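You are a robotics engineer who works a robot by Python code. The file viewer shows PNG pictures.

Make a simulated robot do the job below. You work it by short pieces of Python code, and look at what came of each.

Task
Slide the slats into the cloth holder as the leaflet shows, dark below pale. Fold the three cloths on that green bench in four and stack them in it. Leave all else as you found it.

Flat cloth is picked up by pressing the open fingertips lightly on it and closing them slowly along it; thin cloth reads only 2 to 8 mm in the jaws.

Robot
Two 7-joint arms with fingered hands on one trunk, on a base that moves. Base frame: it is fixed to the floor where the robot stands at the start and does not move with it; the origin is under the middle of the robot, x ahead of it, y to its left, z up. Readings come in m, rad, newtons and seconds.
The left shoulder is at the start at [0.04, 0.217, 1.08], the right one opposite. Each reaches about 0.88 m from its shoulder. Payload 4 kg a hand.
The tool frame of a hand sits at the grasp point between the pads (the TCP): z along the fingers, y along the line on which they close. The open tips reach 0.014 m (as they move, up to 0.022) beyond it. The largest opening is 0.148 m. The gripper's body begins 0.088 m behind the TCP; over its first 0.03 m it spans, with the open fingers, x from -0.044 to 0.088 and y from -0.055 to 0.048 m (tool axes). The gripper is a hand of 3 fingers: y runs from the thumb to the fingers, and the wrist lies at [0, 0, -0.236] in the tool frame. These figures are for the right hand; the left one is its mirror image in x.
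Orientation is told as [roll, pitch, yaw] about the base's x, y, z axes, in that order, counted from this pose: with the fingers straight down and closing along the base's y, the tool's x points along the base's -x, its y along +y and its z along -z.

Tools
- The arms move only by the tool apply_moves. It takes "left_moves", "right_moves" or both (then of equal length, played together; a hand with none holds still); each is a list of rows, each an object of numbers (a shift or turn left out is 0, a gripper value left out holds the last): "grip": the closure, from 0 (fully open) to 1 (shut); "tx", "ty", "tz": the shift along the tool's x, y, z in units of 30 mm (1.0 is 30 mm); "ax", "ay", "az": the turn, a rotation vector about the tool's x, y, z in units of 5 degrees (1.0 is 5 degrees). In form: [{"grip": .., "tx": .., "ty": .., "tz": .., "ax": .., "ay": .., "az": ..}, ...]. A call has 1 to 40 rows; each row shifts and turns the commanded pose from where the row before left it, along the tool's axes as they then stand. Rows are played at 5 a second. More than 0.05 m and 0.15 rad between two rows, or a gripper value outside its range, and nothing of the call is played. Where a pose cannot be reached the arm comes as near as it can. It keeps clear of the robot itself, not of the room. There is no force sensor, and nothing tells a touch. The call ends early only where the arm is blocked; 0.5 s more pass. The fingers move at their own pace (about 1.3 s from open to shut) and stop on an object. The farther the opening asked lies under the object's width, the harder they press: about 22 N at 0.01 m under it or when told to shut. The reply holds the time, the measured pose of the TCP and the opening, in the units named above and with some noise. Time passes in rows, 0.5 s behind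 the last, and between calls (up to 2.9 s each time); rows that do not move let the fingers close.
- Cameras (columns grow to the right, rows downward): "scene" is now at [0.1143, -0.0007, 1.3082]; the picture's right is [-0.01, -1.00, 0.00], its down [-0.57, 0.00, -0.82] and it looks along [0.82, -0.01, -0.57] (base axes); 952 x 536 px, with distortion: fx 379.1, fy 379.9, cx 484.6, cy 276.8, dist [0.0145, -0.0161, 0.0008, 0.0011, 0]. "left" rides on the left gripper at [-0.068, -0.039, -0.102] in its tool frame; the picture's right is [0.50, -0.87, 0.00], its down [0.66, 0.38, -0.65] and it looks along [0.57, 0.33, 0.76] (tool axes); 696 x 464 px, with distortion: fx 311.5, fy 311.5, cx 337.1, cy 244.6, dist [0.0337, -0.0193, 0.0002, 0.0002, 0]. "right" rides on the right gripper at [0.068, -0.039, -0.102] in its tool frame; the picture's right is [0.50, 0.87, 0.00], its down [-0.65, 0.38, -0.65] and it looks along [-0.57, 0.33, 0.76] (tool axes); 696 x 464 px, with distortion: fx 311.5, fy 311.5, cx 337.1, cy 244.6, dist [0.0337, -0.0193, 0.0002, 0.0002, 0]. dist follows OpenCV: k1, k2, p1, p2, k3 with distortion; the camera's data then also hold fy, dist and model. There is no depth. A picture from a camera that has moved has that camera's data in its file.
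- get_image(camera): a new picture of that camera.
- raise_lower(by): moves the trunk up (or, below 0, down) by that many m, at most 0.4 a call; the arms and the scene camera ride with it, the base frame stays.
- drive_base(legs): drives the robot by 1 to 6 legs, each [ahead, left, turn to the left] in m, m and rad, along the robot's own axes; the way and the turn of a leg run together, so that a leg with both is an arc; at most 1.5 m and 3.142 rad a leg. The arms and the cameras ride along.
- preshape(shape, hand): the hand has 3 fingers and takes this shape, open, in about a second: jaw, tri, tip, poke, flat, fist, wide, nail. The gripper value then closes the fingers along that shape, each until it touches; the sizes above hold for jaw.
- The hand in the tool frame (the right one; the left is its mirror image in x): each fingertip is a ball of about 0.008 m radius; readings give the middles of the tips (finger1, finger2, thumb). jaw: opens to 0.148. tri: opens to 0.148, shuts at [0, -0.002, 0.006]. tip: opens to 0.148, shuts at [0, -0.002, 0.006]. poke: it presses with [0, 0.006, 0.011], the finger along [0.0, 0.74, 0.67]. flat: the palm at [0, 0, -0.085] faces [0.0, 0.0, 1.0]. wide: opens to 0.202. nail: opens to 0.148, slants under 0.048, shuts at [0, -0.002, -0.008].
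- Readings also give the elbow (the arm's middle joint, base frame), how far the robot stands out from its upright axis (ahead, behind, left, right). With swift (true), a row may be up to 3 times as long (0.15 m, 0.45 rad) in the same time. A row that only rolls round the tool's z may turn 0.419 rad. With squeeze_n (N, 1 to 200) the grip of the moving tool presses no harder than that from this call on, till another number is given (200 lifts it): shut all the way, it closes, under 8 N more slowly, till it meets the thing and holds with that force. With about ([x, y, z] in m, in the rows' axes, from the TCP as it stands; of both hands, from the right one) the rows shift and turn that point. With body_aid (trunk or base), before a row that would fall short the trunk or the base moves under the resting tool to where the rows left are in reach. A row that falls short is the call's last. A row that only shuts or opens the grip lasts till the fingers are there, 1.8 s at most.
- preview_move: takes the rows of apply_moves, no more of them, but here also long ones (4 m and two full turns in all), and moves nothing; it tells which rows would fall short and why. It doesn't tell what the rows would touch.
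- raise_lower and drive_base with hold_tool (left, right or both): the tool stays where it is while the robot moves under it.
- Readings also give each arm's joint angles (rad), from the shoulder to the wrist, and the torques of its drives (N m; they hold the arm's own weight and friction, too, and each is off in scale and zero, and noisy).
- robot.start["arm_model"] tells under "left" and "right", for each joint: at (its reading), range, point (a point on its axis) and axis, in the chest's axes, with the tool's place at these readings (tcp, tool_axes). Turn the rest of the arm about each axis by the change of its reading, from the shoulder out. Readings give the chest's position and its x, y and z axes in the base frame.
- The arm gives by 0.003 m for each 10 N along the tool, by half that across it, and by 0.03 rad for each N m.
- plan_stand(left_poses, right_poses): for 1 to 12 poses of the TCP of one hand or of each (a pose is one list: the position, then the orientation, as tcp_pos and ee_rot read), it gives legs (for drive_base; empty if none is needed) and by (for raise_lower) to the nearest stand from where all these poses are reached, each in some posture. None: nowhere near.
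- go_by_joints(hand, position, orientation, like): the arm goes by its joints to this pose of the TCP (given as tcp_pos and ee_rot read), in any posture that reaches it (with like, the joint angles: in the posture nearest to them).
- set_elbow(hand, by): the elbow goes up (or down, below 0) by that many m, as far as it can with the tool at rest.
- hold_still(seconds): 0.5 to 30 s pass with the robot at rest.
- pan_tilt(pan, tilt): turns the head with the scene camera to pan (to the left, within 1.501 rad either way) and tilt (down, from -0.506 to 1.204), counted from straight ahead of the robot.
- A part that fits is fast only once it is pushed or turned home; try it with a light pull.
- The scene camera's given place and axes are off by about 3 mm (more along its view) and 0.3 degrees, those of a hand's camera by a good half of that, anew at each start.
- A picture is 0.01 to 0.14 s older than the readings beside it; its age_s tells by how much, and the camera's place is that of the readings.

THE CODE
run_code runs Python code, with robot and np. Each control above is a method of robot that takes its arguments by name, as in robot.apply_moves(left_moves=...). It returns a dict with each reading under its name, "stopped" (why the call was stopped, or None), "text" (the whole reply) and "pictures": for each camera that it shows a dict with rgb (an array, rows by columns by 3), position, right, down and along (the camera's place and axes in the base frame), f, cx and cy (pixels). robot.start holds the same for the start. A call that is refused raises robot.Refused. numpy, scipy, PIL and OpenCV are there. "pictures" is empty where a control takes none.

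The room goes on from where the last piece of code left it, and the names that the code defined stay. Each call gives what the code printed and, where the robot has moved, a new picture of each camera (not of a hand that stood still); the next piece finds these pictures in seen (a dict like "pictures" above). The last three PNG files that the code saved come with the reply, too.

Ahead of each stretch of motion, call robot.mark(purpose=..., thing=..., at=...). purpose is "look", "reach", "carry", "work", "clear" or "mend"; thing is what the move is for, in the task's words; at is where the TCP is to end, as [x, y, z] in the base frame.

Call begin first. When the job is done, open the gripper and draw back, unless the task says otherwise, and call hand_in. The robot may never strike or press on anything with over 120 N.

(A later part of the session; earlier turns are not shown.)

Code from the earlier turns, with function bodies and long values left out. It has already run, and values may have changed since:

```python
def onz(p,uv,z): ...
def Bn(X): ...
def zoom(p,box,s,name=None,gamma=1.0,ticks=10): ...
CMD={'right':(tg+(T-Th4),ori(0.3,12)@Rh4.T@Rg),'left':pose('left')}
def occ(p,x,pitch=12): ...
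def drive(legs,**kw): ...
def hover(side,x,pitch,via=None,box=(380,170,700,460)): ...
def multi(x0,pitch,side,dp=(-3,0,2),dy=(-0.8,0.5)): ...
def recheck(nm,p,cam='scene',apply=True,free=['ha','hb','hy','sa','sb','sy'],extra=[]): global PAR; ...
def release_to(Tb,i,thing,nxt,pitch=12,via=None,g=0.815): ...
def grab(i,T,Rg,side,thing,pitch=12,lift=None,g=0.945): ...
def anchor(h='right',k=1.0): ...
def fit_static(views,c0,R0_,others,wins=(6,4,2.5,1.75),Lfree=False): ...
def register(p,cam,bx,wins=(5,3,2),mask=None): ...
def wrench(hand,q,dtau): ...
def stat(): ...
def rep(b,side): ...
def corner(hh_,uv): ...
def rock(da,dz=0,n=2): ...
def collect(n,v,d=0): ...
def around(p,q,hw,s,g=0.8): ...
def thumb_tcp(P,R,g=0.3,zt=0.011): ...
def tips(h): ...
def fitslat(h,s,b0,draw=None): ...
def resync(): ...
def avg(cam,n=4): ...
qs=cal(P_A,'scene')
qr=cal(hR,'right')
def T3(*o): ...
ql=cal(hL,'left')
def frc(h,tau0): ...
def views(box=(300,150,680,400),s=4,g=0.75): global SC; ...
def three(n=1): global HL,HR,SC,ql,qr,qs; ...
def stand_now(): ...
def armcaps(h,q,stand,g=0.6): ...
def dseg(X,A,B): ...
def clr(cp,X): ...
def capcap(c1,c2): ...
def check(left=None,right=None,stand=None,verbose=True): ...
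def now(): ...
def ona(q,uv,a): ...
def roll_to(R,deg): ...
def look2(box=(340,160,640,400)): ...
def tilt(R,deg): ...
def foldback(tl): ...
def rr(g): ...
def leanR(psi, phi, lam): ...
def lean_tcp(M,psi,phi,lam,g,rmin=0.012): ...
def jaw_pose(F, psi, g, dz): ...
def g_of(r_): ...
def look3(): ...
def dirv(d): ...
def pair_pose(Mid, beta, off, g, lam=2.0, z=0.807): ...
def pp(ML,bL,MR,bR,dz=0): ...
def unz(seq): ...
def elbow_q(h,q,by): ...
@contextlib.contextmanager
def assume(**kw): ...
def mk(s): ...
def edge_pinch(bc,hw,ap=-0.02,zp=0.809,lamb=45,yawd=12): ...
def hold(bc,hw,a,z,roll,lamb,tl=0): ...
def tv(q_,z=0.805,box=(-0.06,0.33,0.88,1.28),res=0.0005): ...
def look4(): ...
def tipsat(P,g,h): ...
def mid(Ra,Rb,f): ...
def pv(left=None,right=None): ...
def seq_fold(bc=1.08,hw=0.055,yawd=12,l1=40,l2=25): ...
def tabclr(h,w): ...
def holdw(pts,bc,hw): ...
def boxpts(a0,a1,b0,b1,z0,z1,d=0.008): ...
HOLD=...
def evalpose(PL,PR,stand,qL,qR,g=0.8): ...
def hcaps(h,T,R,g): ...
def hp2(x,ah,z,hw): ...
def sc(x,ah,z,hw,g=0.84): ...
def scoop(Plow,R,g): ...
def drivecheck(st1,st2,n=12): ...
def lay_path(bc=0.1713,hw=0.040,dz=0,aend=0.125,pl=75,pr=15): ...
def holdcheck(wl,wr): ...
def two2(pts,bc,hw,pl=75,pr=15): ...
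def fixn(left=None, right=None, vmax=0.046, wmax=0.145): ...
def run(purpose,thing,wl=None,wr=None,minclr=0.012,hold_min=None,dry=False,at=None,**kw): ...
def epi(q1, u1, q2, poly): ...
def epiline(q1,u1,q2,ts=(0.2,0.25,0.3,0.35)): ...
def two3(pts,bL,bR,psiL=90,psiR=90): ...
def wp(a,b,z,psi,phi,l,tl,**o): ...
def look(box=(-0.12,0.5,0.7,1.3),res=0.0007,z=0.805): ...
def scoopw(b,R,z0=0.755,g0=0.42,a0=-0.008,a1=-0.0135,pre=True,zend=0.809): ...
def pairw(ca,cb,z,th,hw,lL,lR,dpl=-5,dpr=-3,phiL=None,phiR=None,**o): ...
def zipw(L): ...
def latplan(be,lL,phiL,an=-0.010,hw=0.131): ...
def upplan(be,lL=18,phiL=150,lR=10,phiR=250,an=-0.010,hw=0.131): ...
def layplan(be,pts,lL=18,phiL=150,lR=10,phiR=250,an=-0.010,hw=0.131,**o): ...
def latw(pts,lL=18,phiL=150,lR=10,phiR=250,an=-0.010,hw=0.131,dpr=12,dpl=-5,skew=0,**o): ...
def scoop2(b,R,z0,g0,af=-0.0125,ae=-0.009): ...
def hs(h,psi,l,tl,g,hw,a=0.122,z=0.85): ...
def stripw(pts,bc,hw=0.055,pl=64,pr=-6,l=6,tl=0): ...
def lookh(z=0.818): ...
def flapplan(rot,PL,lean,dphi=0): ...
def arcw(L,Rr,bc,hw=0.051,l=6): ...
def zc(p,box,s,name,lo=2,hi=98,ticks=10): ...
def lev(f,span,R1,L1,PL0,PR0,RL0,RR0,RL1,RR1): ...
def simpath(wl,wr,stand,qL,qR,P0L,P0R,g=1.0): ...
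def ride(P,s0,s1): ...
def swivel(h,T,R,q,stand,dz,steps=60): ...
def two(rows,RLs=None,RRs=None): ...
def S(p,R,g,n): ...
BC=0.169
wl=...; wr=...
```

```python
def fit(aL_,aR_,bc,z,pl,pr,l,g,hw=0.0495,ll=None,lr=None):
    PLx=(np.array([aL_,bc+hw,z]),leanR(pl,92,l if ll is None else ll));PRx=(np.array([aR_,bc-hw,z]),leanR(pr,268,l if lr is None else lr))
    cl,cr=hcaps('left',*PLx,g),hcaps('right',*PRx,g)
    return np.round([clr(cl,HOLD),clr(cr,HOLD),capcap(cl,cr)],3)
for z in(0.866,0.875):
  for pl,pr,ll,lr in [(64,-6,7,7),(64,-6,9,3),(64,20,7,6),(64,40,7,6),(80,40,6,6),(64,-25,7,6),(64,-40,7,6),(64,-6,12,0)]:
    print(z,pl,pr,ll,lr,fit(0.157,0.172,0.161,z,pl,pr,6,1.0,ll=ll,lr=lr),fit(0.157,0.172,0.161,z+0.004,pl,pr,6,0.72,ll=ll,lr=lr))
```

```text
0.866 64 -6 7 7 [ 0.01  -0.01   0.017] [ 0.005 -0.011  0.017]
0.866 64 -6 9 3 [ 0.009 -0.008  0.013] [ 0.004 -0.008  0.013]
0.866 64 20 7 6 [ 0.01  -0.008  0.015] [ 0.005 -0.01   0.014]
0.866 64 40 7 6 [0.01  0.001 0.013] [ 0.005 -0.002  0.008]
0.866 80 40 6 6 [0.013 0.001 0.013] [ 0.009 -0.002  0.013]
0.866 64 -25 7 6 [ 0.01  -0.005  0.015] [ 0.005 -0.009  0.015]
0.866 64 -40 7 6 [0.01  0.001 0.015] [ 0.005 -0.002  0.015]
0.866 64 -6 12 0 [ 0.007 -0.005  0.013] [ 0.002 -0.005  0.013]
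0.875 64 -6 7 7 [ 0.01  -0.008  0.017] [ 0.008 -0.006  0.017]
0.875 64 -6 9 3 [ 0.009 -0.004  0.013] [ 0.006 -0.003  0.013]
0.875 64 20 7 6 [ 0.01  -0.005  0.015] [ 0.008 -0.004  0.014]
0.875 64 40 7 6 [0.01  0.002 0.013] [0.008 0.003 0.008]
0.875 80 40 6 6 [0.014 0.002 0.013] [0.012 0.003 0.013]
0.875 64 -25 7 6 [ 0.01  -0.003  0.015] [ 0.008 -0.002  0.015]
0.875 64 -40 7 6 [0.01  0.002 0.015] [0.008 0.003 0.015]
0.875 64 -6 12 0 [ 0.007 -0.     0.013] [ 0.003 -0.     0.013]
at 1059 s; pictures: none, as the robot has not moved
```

```python
BC=0.167
wl,wr=arcw([(0.237,0.956,66,2),(0.20,0.94,72,3),(0.171,0.907,80,3),(0.158,0.868,84,3)],[(0.241,0.956,2,2),(0.209,0.94,20,3),(0.184,0.907,38,3),(0.172,0.868,44,3)],BC,hw=0.0495,l=6)
wl.append((None,None,dict(n=2)));wr.append((None,None,dict(n=2)))
if run('work','grey cloth (second fold)',wl,wr,minclr=0.004,hold_min=0.002):
    three(4)
    zoom(SC,(380,180,600,380),4.6,'a.png',gamma=0.8)
    lookh(0.845)
```

```text
13 rows; min {'L-tote': (0.83, 10), 'L-leaf': (0.052, 10), 'R-leaf': (0.19, 7), 'R-tote': (1.109, 10), 'L-R': (0.012, 1), 'ikL': (-0.0, 0), 'ikR': (-0.0, 8), 'jmL': (0.344, 10), 'jmR': (0.568, 0)} q [ 1.58  0.25 -2.22  1.49 -1.71  0.96  0.85] [ 1.    0.26 -1.2   1.38  1.66 -1.89 -0.76]
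holder [0.009 0.009]
left [0.1578 0.2169 0.8675] [-1.11  6.35 83.77] gap 0.0001 q [ 1.58  0.26 -2.21  1.52 -1.75  0.96  0.88]
   err mm [-0.2  0.4 -0.5] deg [-0.44 -0.23 -0.16]
right [0.1699 0.1194 0.8701] [ 4.33 -4.3  44.06] gap 0.0 q [ 1.    0.27 -1.2   1.42  1.66 -1.91 -0.72]
   err mm [-2.1  1.9  2.1] deg [0.1  0.12 0.23]
at 1062 s; pictures: scene, right, left, a.png, b.png
```

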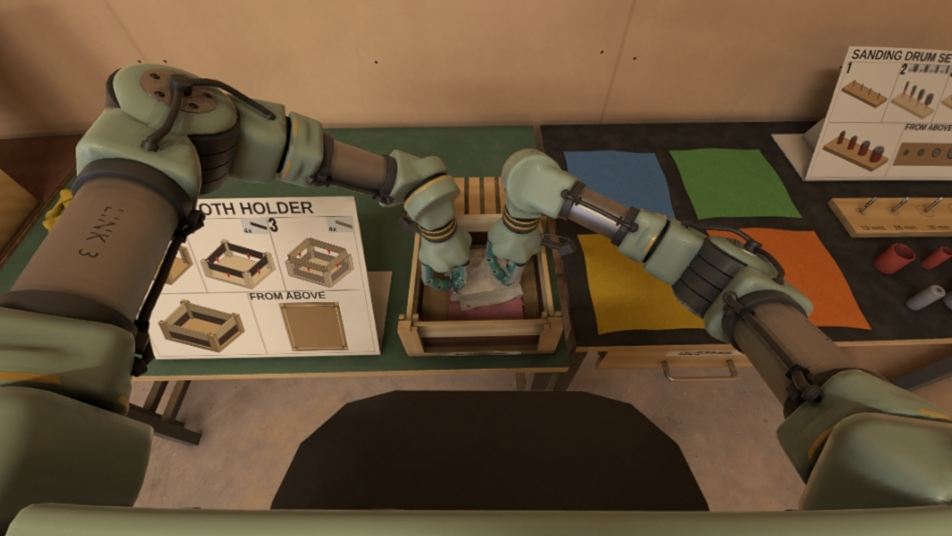

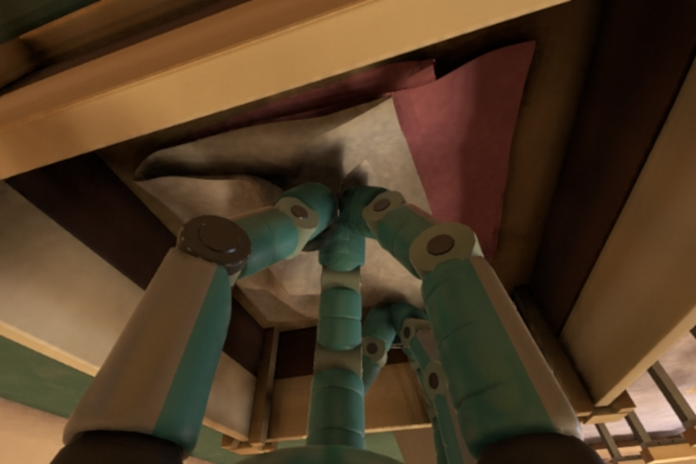

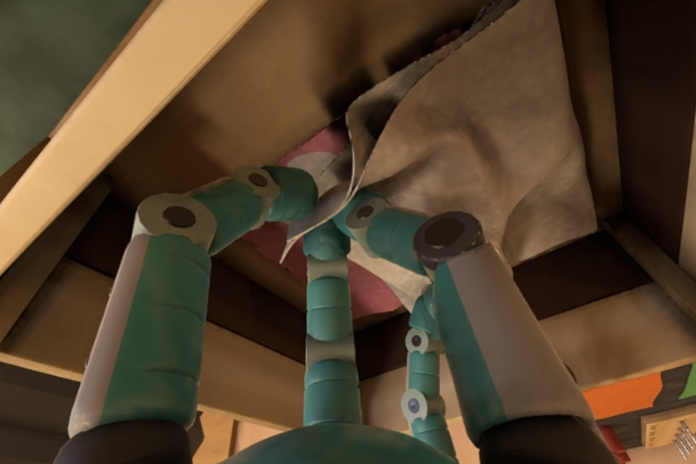

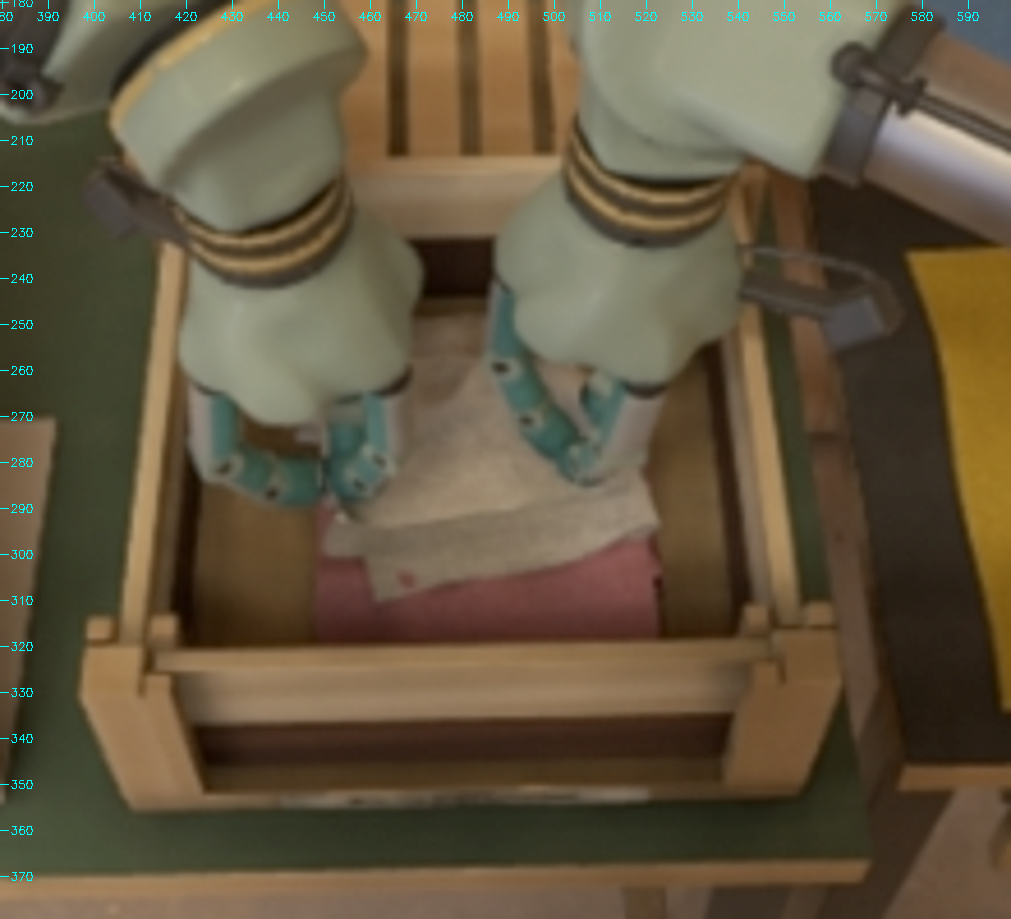

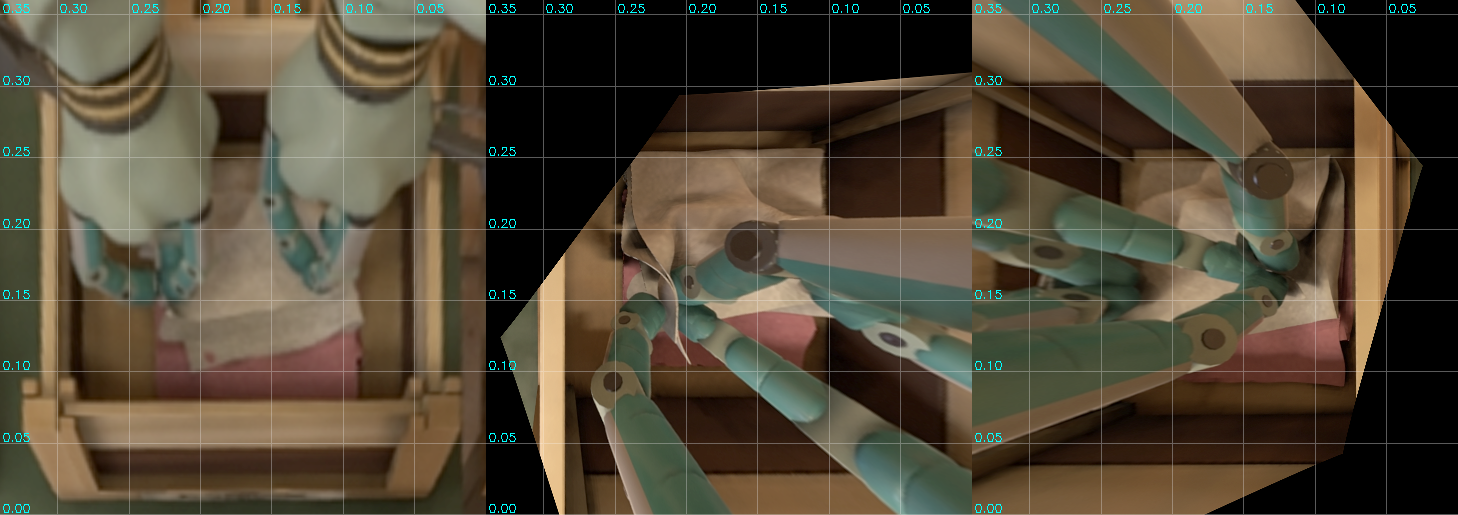

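```python
PLf,PRf=CMD['left'][0],CMD['right'][0]
wl=[(PLf+[-0.004,-0.001,0.0],None,dict(n=1)),(PLf+[-0.004,-0.002,0.003],None,dict(n=3,g=0.74)),(None,None,dict(n=2)),(PLf+[-0.004,-0.002,0.034],None,dict(n=4,g=0.66)),(None,None,dict(n=1))]
wr=[(PRf+[-0.004,0.0,-0.001],None,dict(n=1)),(PRf+[-0.004,0.001,0.002],None,dict(n=3,g=0.74)),(None,None,dict(n=2)),(PRf+[-0.004,-0.002,0.034],None,dict(n=4,g=0.66)),(None,None,dict(n=1))]
if run('clear','grey cloth',wl,wr,minclr=0.004,hold_min=0.001):
    three(4)
    zoom(SC,(380,180,600,380),4.6,'a.png',gamma=0.8)
    lookh(0.845)
```

```text
11 rows; min {'L-tote': (0.828, 0), 'L-leaf': (0.052, 9), 'R-leaf': (0.181, 9), 'R-tote': (1.104, 3), 'L-R': (0.01, 3), 'ikL': (-0.0, 0), 'ikR': (-0.0, 0), 'jmL': (0.353, 0), 'jmR': (0.665, 3)} q [ 1.64  0.27 -2.2   1.56 -1.71  1.01  0.86] [ 1.05  0.29 -1.2   1.46  1.75 -1.97 -0.66]
holder [0.01  0.009]
left [0.1539 0.2159 0.9009] [-1.04  6.14 84.03] gap 0.0496 q [ 1.65  0.28 -2.2   1.6  -1.74  1.    0.89]
   err mm [-0.1  1.4 -1.1] deg [-0.22 -0.18  0.09]
right [0.1686 0.1174 0.9012] [ 4.18 -4.26 43.98] gap 0.0507 q [ 1.06  0.29 -1.21  1.48  1.75 -1.97 -0.64]
   err mm [ 0.6  1.9 -0.8] deg [-0.03  0.05  0.14]
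at 1065 s; pictures: scene, right, left, a.png, b.png
```

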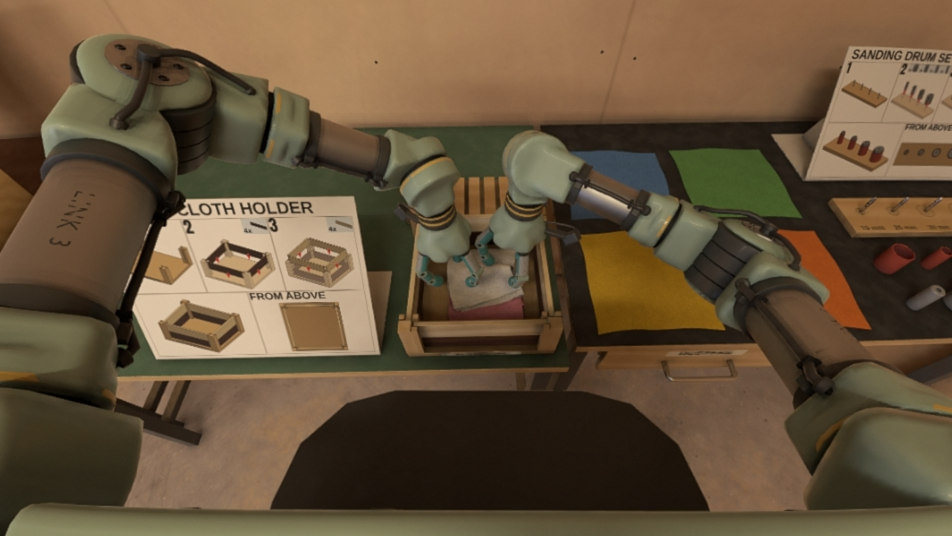

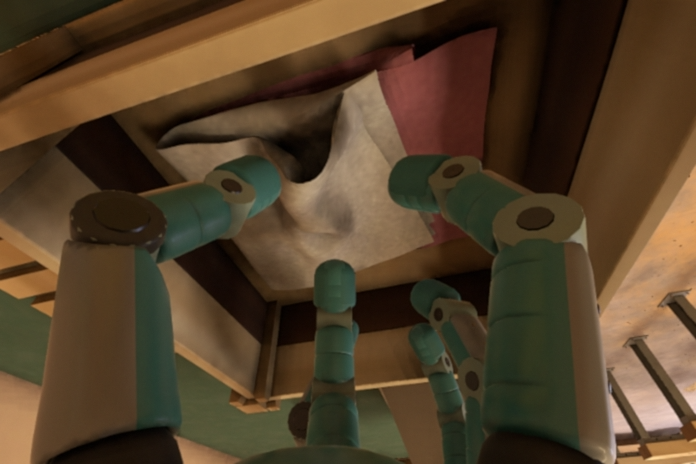

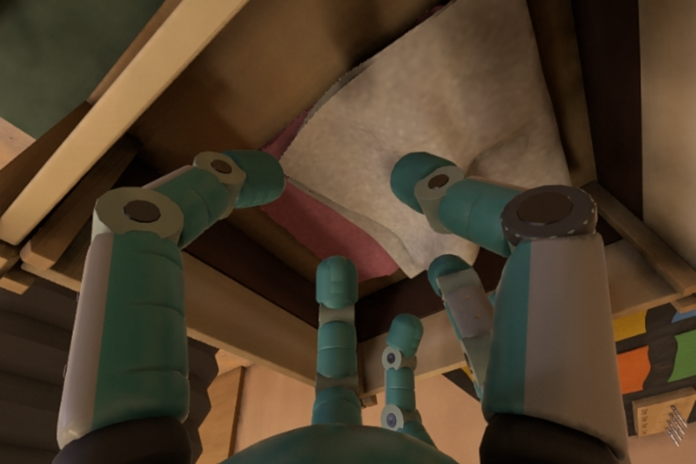

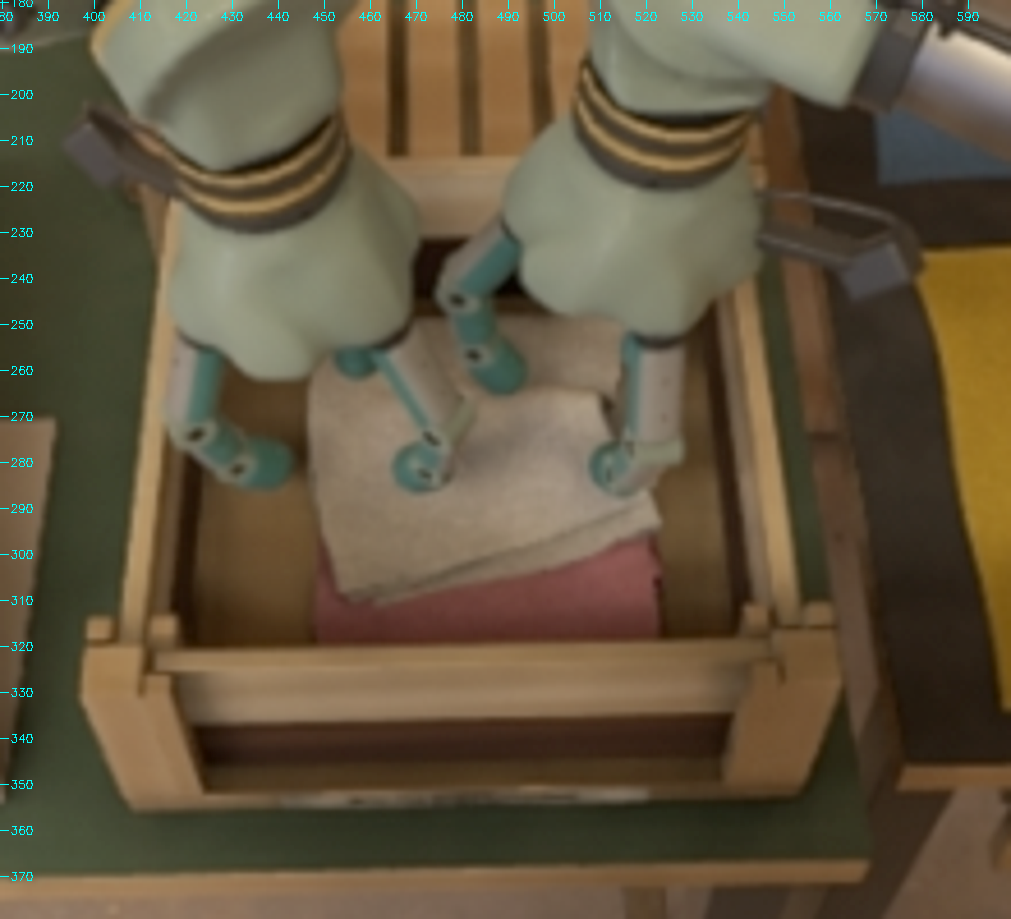

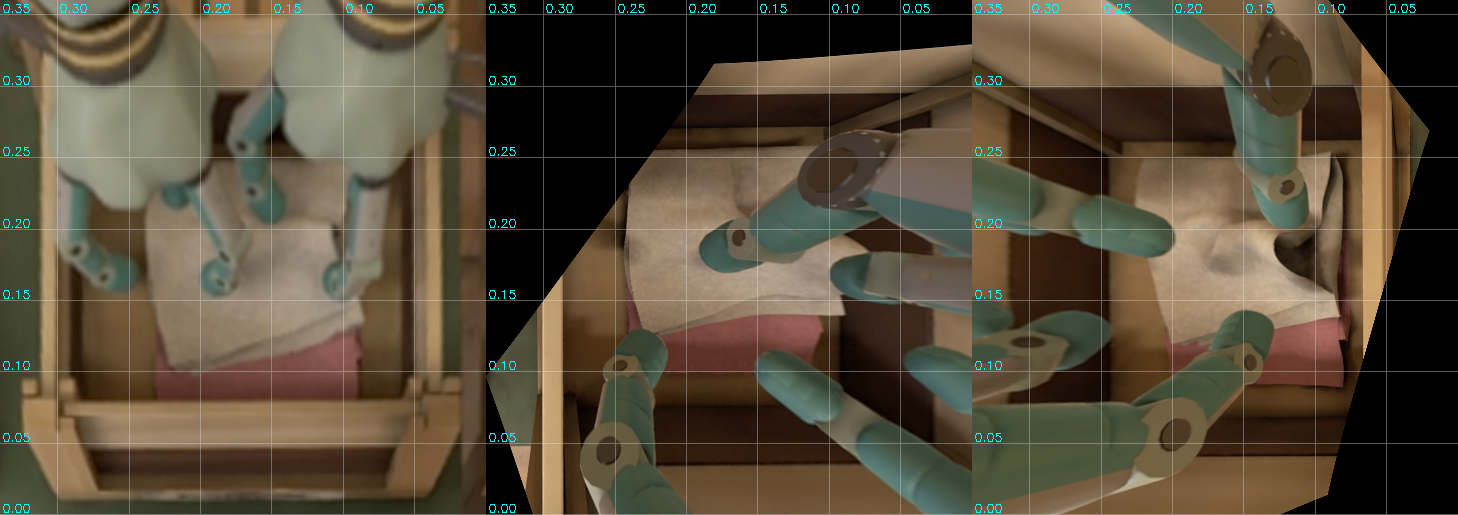

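```python
zoom(HR,(140,20,500,320),3,'a.png',gamma=0.7,ticks=20)
zoom(SC,(440,235,540,325),10,'b.png',gamma=0.9)
print(tips('right'),tips('left'))
print('top R corner',T3((qs,(519,287.5)),(qr,(344,90))),'low R',T3((qs,(523,294)),(qr,(377,71))))
hem=[(344,90),(335,120),(330,150),(320,175),(302,183),(285,178)]
for u in [(513,270),(510,266),(505,265)]: print(u,epi(qs,u,qr,hem))
print('L top',T3((qs,(453,308)),(ql,(279,160))))
```

```text
[[0.1363 0.1096 0.894 ]
 [0.1786 0.149  0.8988]
 [0.1916 0.0945 0.8931]] [[0.1407 0.2443 0.8915]
 [0.1338 0.1886 0.8978]
 [0.1868 0.2121 0.8952]]
top R corner (array([0.1551, 0.0914, 0.835 ]), [array([0.3, 0.2]), array([-0.6,  1.6])]) low R (array([0.1379, 0.0856, 0.839 ]), [array([-0., -0.]), array([ 0. , -0.1])])
(513, 270) (array([0.1703, 0.1056, 0.8758]), np.float64(0.2))
(510, 266) (array([0.1819, 0.1107, 0.873 ]), np.float64(0.2))
(505, 265) (array([0.197 , 0.119 , 0.8554]), np.float64(5.6))
L top (array([0.1196, 0.2229, 0.8212]), [array([ 0.8, -0.4]), array([-2.5, -1.3])])
at 1065 s; pictures: a.png, b.png
```

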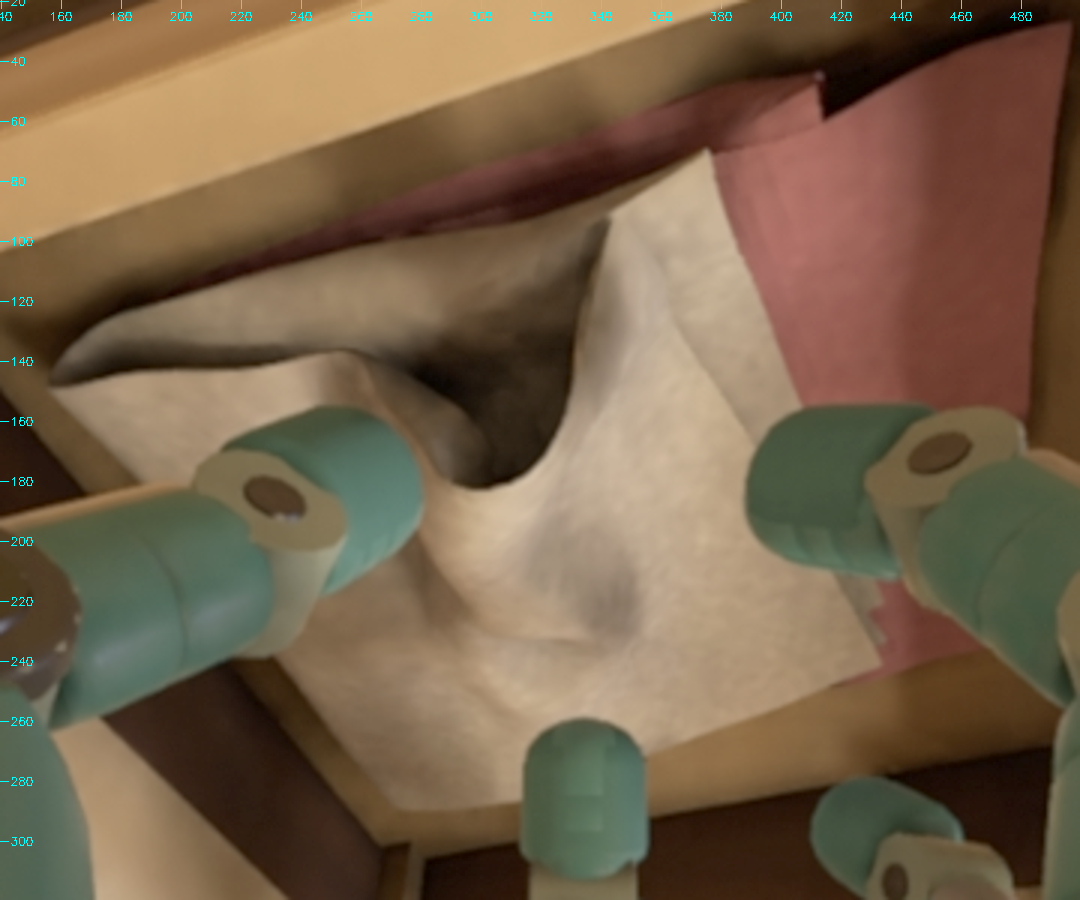

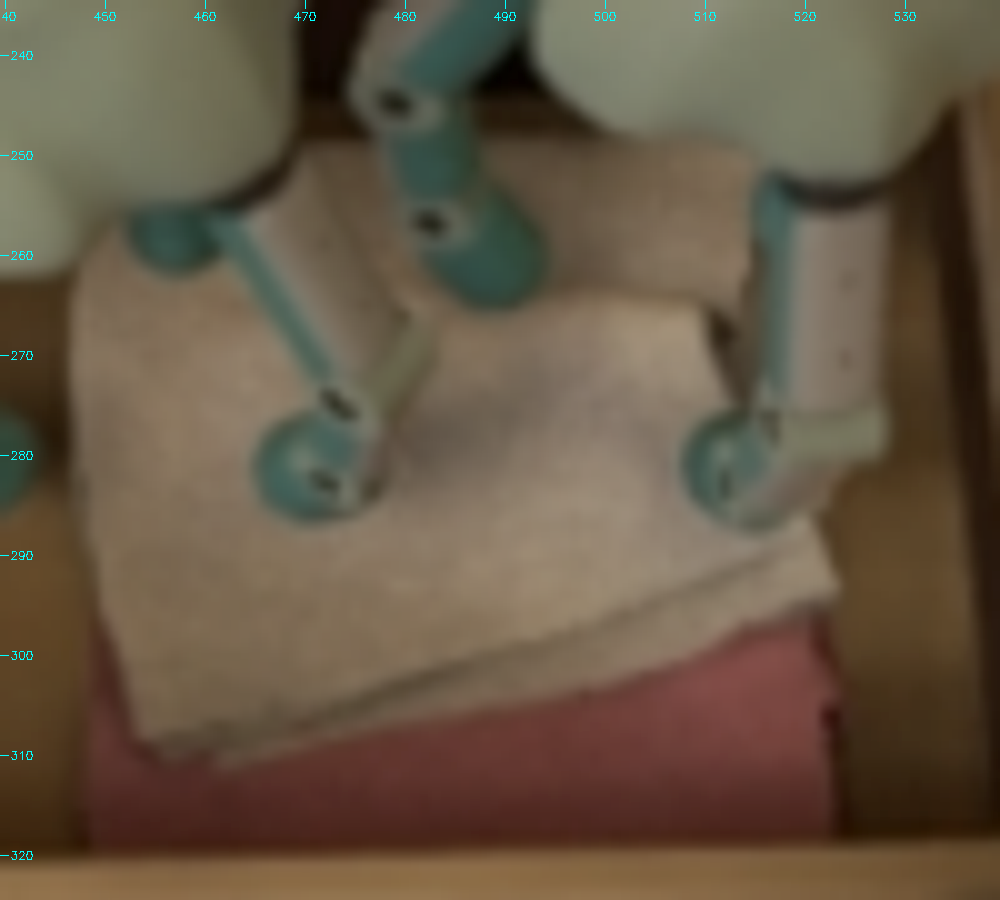

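```python
def thumbat(p,R,g): return (np.array(p)-R@np.array([0,-rr(g),.006]),R)
Rt=leanR(-14,258,7);g=0.62
def TH(p,n,g=g,R=Rt): return (*thumbat(p,R,g),dict(n=n,g=g))
wr=[TH((0.186,0.096,0.905),4,R=leanR(10,262,6)),TH((0.185,0.093,0.89),3),TH((0.184,0.094,0.854),3),TH((0.183,0.116,0.854),3),TH((0.15,0.114,0.858),3),TH((0.108,0.110,0.858),4),TH((0.10,0.106,0.89),3)]
PLn=CMD['left'][0]
wl=[(PLn+[-0.01,0.03,0.07],leanR(80,92,12),dict(n=3)),(np.array([0.05,0.29,1.12]),leanR(70,100,16),dict(n=7))]
wl.append((None,None,dict(n=13)))
fixn(wl,wr);print(holdcheck(wl,wr));print(tipsat(wr[3][:2],g,'right').round(3));run('work','grey cloth (smooth the top layer)',wl,wr,dry=True,minclr=0.004)
```

```text
[array([0.024, 0.025, 0.028, 0.035, 0.046, 0.065, 0.085, 0.106, 0.125, 0.144, 0.164, 0.185, 0.185, 0.185, 0.185, 0.185, 0.185, 0.185, 0.185, 0.185, 0.185,
       0.185, 0.185, 0.185, 0.185]), array([0.02 , 0.021, 0.022, 0.024, 0.027, 0.025, 0.023, 0.021, 0.02 , 0.019, 0.017, 0.016, 0.015, 0.013, 0.012, 0.01 , 0.009, 0.007, 0.005, 0.004, 0.002,
       0.001, 0.   , 0.   , 0.001, 0.008, 0.015, 0.023, 0.022, 0.021, 0.02 , 0.019, 0.018, 0.017, 0.013, 0.015, 0.016, 0.018])]
[[0.166 0.176 0.861]
 [0.226 0.161 0.86 ]
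 [0.183 0.116 0.854]]
38 rows; min {'L-tote': (0.77, 11), 'L-leaf': (0.004, 4), 'R-leaf': (0.155, 30), 'R-tote': (1.086, 27), 'L-R': (0.019, 0), 'ikL': (-0.0, 10), 'ikR': (-0.0, 33), 'jmL': (0.305, 11), 'jmR': (0.576, 27)} q [ 2.14  0.74 -2.08  2.21 -1.58  1.15  0.66] [ 1.06  0.33 -1.34  1.71  1.72 -1.9   0.57]
NOT RUN
at 1065 s; pictures: scene
```

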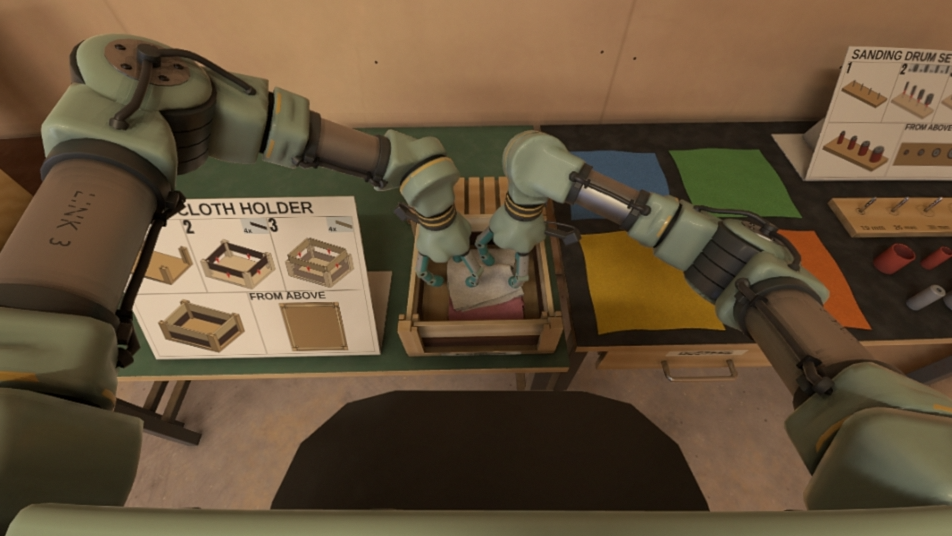

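```python
Rt=leanR(-14,258,4)
def TH(p,n,g=0.62,R=None): return (*thumbat(p,Rt if R is None else R,g),dict(n=n,g=g))
wr=[TH((0.188,0.096,0.903),4,R=leanR(16,262,5),g=0.65),TH((0.185,0.096,0.895),4),TH((0.184,0.096,0.854),4),(None,None,dict(n=1))]
wl=[(PLn+[-0.02,0.012,0.08],leanR(80,92,7),dict(n=4)),(np.array([0.07,0.255,1.07]),leanR(76,105,10),dict(n=4)),(np.array([0.01,0.28,1.13]),leanR(70,110,12),dict(n=4)),(None,None,dict(n=1))]
print(holdcheck(wl,wr)[1])
if run('reach','grey cloth (smooth the top layer)',wl,wr,minclr=0.008,hold_min=0.002):
    three(4);print(tips('right'))
    zoom(HR,(140,20,500,320),3,'a.png',gamma=0.7,ticks=20)
    zoom(SC,(440,235,540,325),10,'b.png',gamma=0.9)
```

```text
[0.02  0.021 0.023 0.026 0.024 0.023 0.022 0.023 0.018 0.012 0.007 0.005 0.005]
13 rows; min {'L-tote': (0.803, 11), 'L-leaf': (0.026, 2), 'R-leaf': (0.172, 7), 'R-tote': (1.103, 8), 'L-R': (0.015, 0), 'ikL': (-0.0, 7), 'ikR': (-0.0, 11), 'jmL': (0.165, 11), 'jmR': (0.592, 11)} q [ 2.21  0.68 -2.07  2.35 -1.63  1.17  0.87] [ 1.06  0.19 -1.28  1.24  1.64 -1.82  0.2 ]
holder [0.03  0.006]
left [0.0083 0.2815 1.1279] [-7.87  9.09 69.44] gap 0.0496 q [ 2.24  0.68 -2.08  2.37 -1.63  1.16  0.89]
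   err mm [-1.7  1.5 -2.1] deg [ 0.04 -0.11  0.08]
right [0.1934 0.1337 0.8635] [  4.13   0.25 -14.04] gap 0.0552 q [ 1.06  0.19 -1.28  1.26  1.64 -1.83  0.22]
   err mm [0.7 3.2 1. ] deg [ 0.15  0.07 -0.04]
[[0.1676 0.1598 0.8594]
 [0.228  0.1445 0.8588]
 [0.1847 0.0996 0.8549]]
at 1069 s; pictures: scene, right, left, a.png, b.png
```

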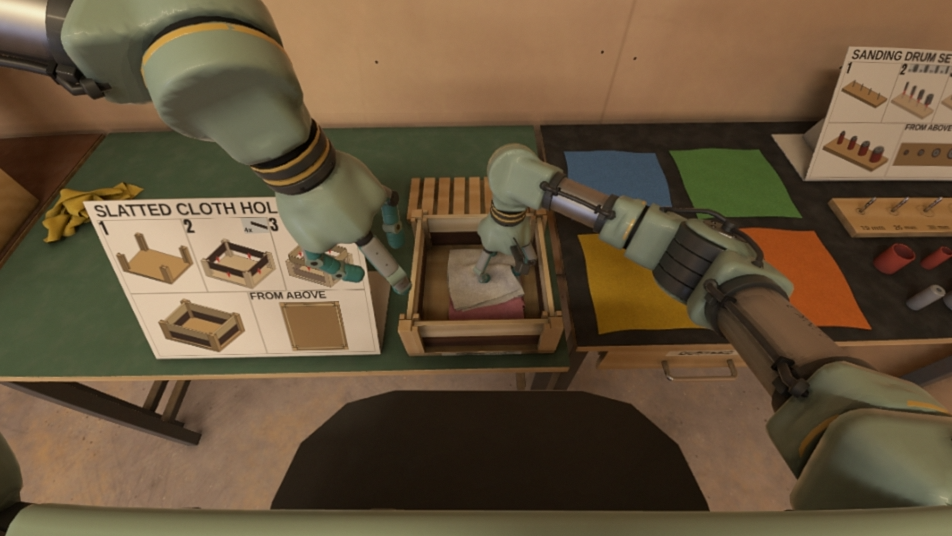

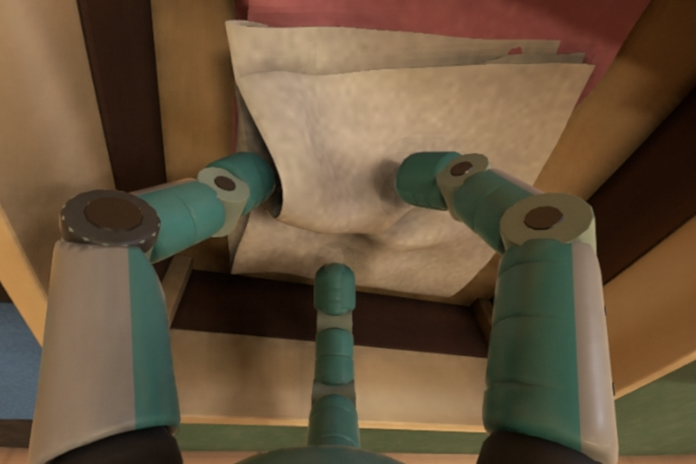

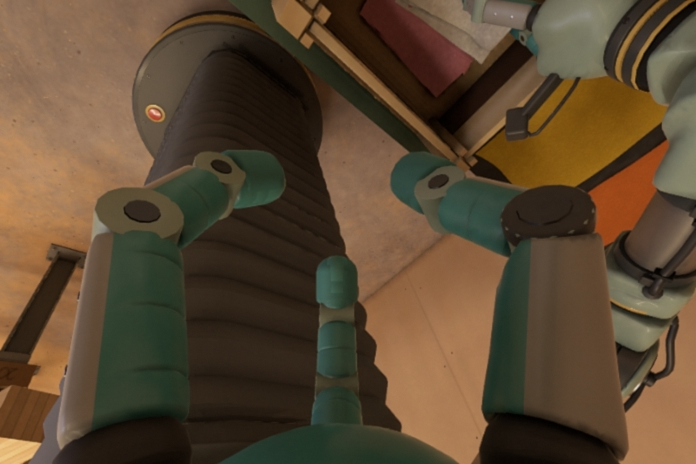

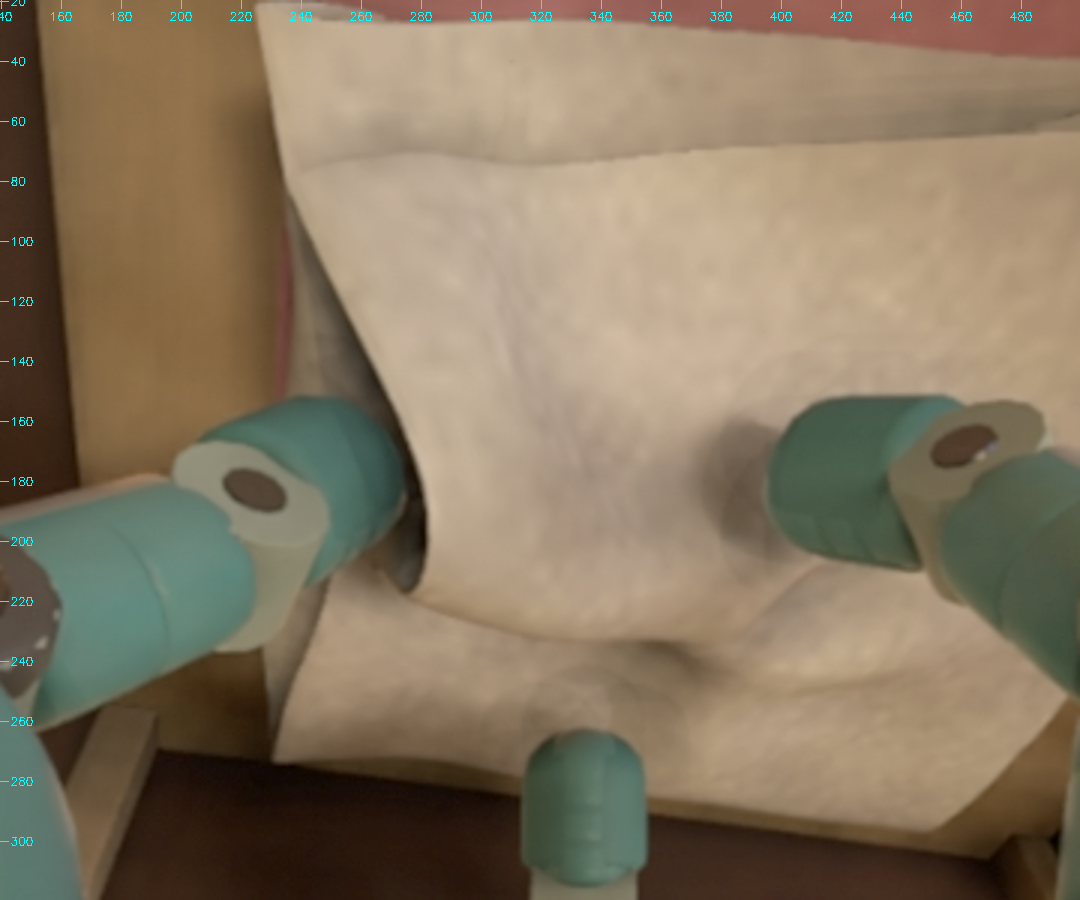

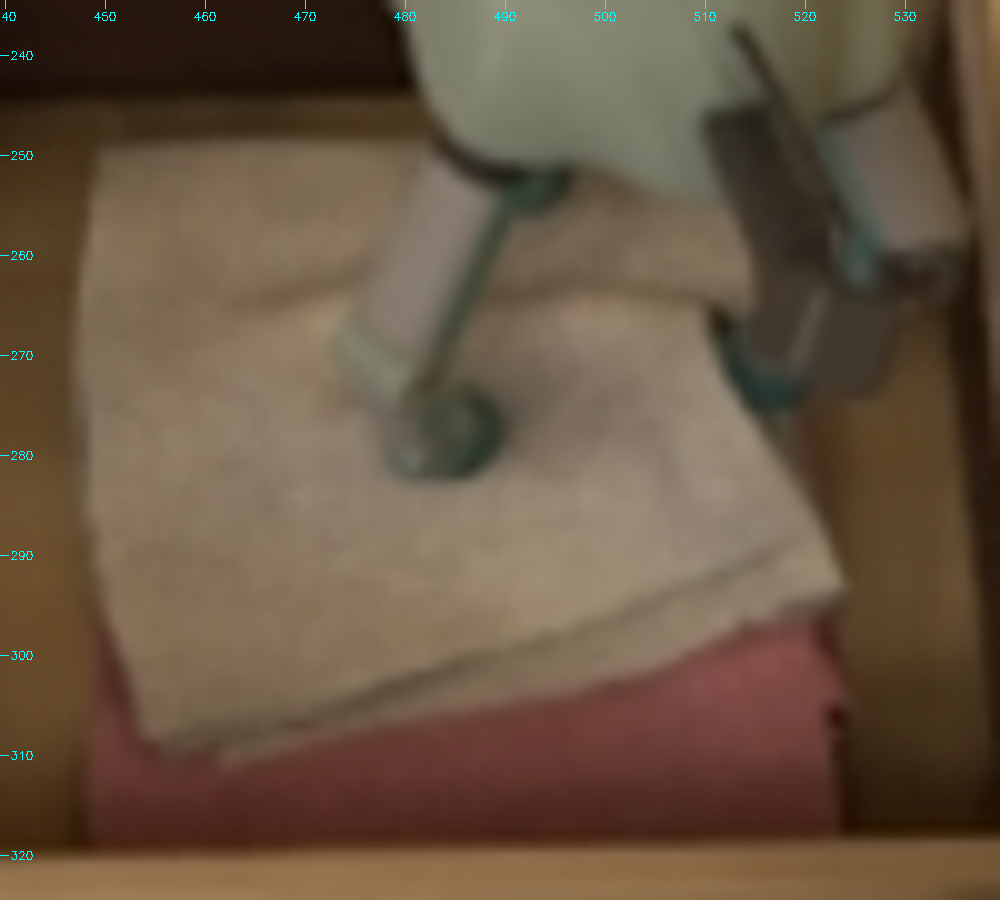

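```python
wr=[TH((0.188,0.116,0.853),3),TH((0.16,0.115,0.858),3),TH((0.125,0.112,0.858),4),TH((0.104,0.107,0.857),2),TH((0.098,0.100,0.885),3),(None,None,dict(n=1))]
print(holdcheck(None,wr) if False else '')
if run('work','grey cloth (smooth the top layer)',None,wr,minclr=0.008,hold_min=0.002):
    three(4);print(tips('right'))
    zoom(SC,(440,235,540,325),10,'b.png',gamma=0.9)
```

```text
16 rows; min {'L-tote': (0.806, 0), 'L-leaf': (0.165, 0), 'R-leaf': (0.152, 7), 'R-tote': (1.083, 2), 'L-R': (0.087, 12), 'ikL': (0.0, 0), 'ikR': (-0.0, 6), 'jmL': (0.139, 0), 'jmR': (0.534, 2)} q [ 2.24  0.68 -2.08  2.37 -1.63  1.16  0.89] [ 1.07  0.31 -1.37  1.69  1.74 -1.94  0.59]
holder [0.008]
right [0.1049 0.1367 0.8937] [  4.17   0.23 -14.  ] gap 0.0552 q [ 1.09  0.32 -1.39  1.72  1.74 -1.92  0.61]
   err mm [-1.7  2.1  0.2] deg [ 0.19  0.04 -0.  ]
[[0.0792 0.1628 0.8896]
 [0.1396 0.1475 0.8891]
 [0.0963 0.1026 0.8852]]
at 1073 s; pictures: scene, right, b.png
```

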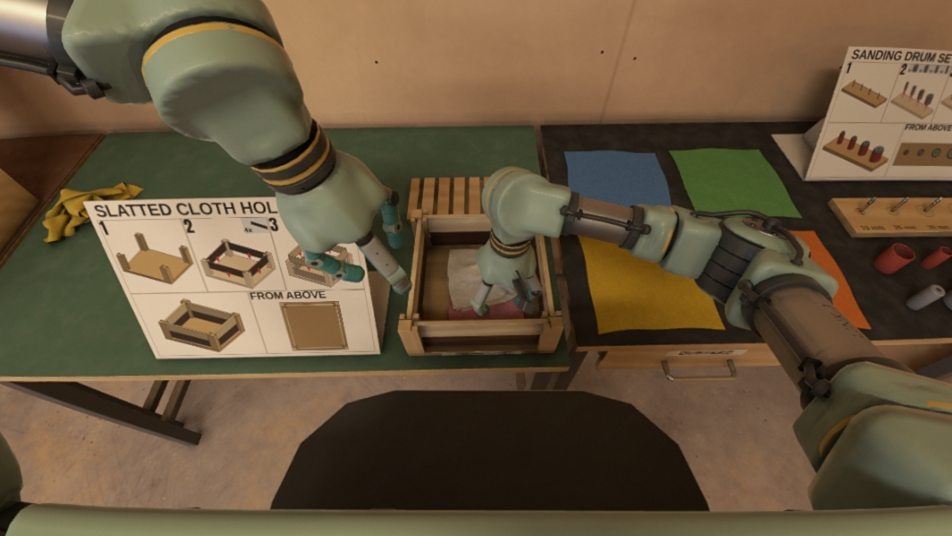

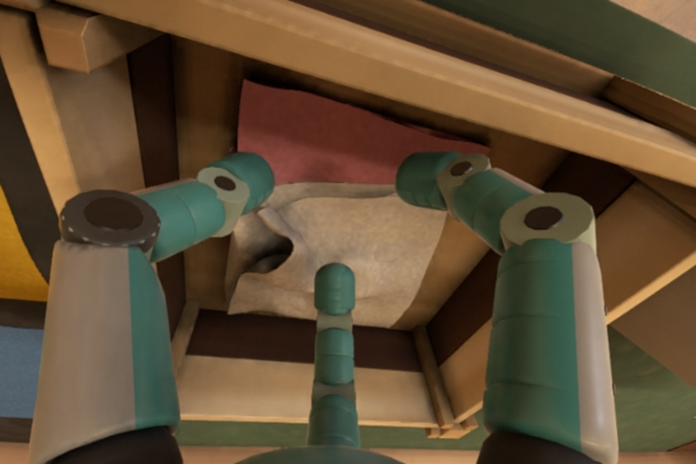

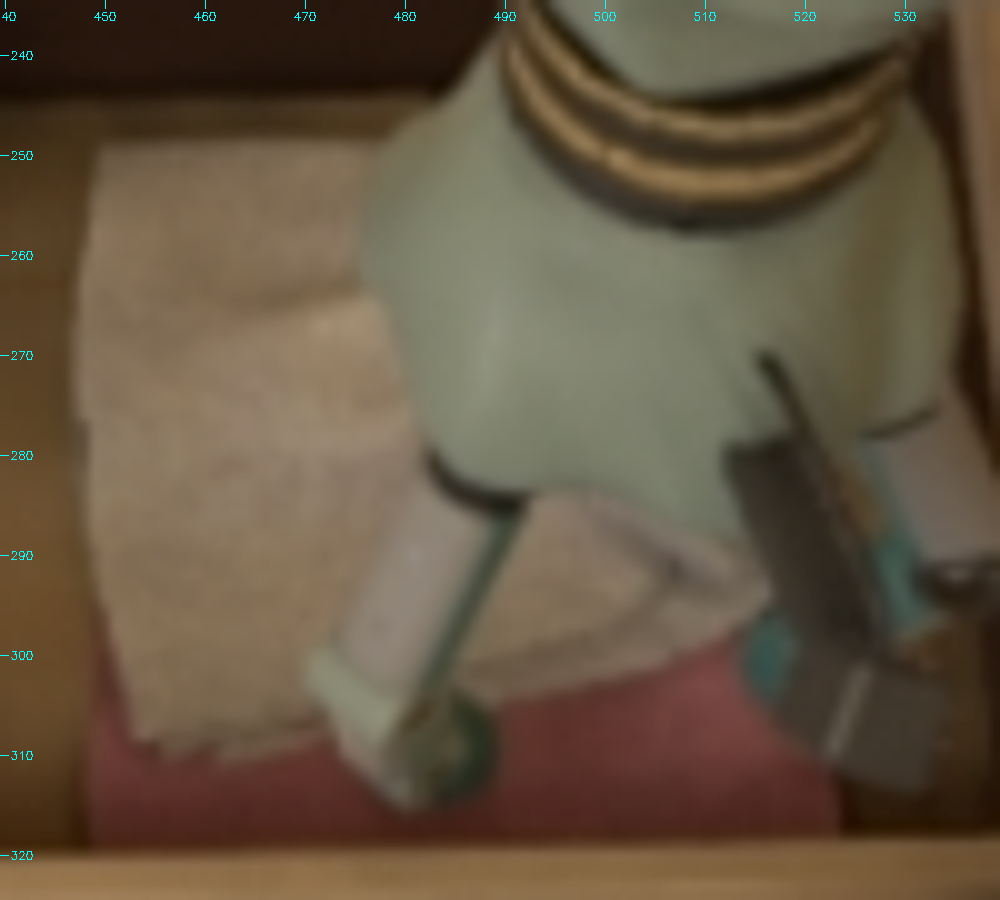

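```python
three(8)
zoom(HR,(200,150,460,340),4.2,'a.png',gamma=0.7,ticks=20)
zoom(HL,(340,0,560,120),4.5,'c.png',gamma=0.7,ticks=20)
```

```text
at 1073 s; pictures: a.png, c.png
```

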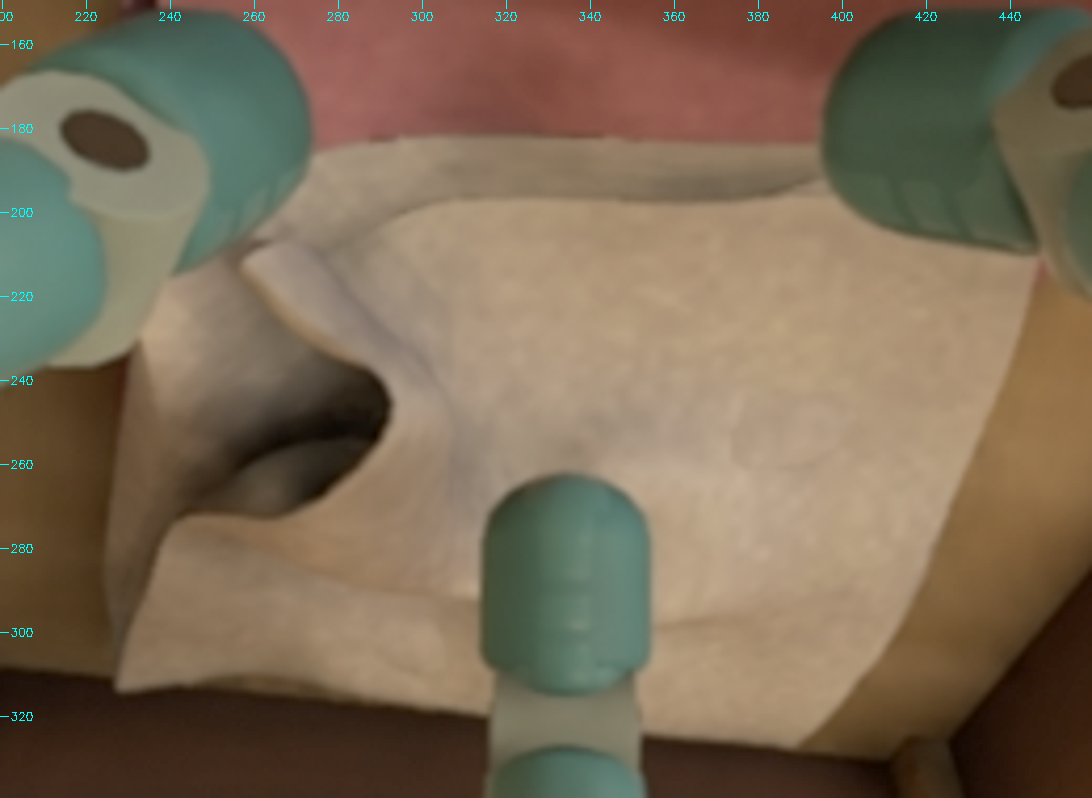

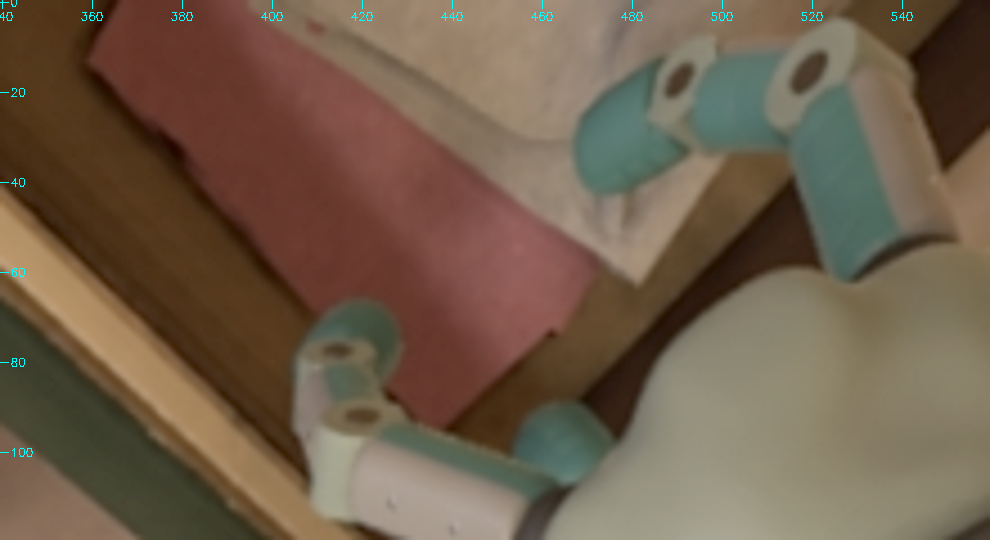

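```python
qr0,HR0=qr,HR
Rt=leanR(2,268,1)
wr=[(np.array([0.16,0.128,0.902]),Rt,dict(n=4,g=0.68)),(None,None,dict(n=1))]
if run('mend','grey cloth (top corner)',None,wr,minclr=0.008,hold_min=0.002):
    three(8);print(tips('right'))
    zoom(HR,(170,60,430,300),4.2,'a.png',gamma=0.7,ticks=20)
    zoom(HL,(340,0,560,120),4.5,'c.png',gamma=0.7,ticks=20)
    zoom(SC,(440,235,540,325),10,'b.png',gamma=0.9)
```

```text
5 rows; min {'L-tote': (0.806, 0), 'L-leaf': (0.165, 0), 'R-leaf': (0.168, 2), 'R-tote': (1.103, 0), 'L-R': (0.093, 0), 'ikL': (0.0, 0), 'ikR': (-0.0, 0), 'jmL': (0.139, 0), 'jmR': (0.64, 3)} q [ 2.24  0.68 -2.08  2.37 -1.63  1.16  0.89] [ 1.13  0.24 -1.33  1.44  1.79 -1.97  0.16]
holder [0.02]
right [0.1606 0.1295 0.9009] [ 1.05 -0.04  2.05] gap 0.0472 q [ 1.13  0.24 -1.33  1.47  1.79 -1.99  0.19]
   err mm [ 0.6  1.5 -1.1] deg [0.06 0.03 0.05]
[[0.1334 0.145  0.8956]
 [0.1879 0.1461 0.896 ]
 [0.1616 0.0979 0.8944]]
at 1075 s; pictures: scene, right, a.png, c.png, b.png
```

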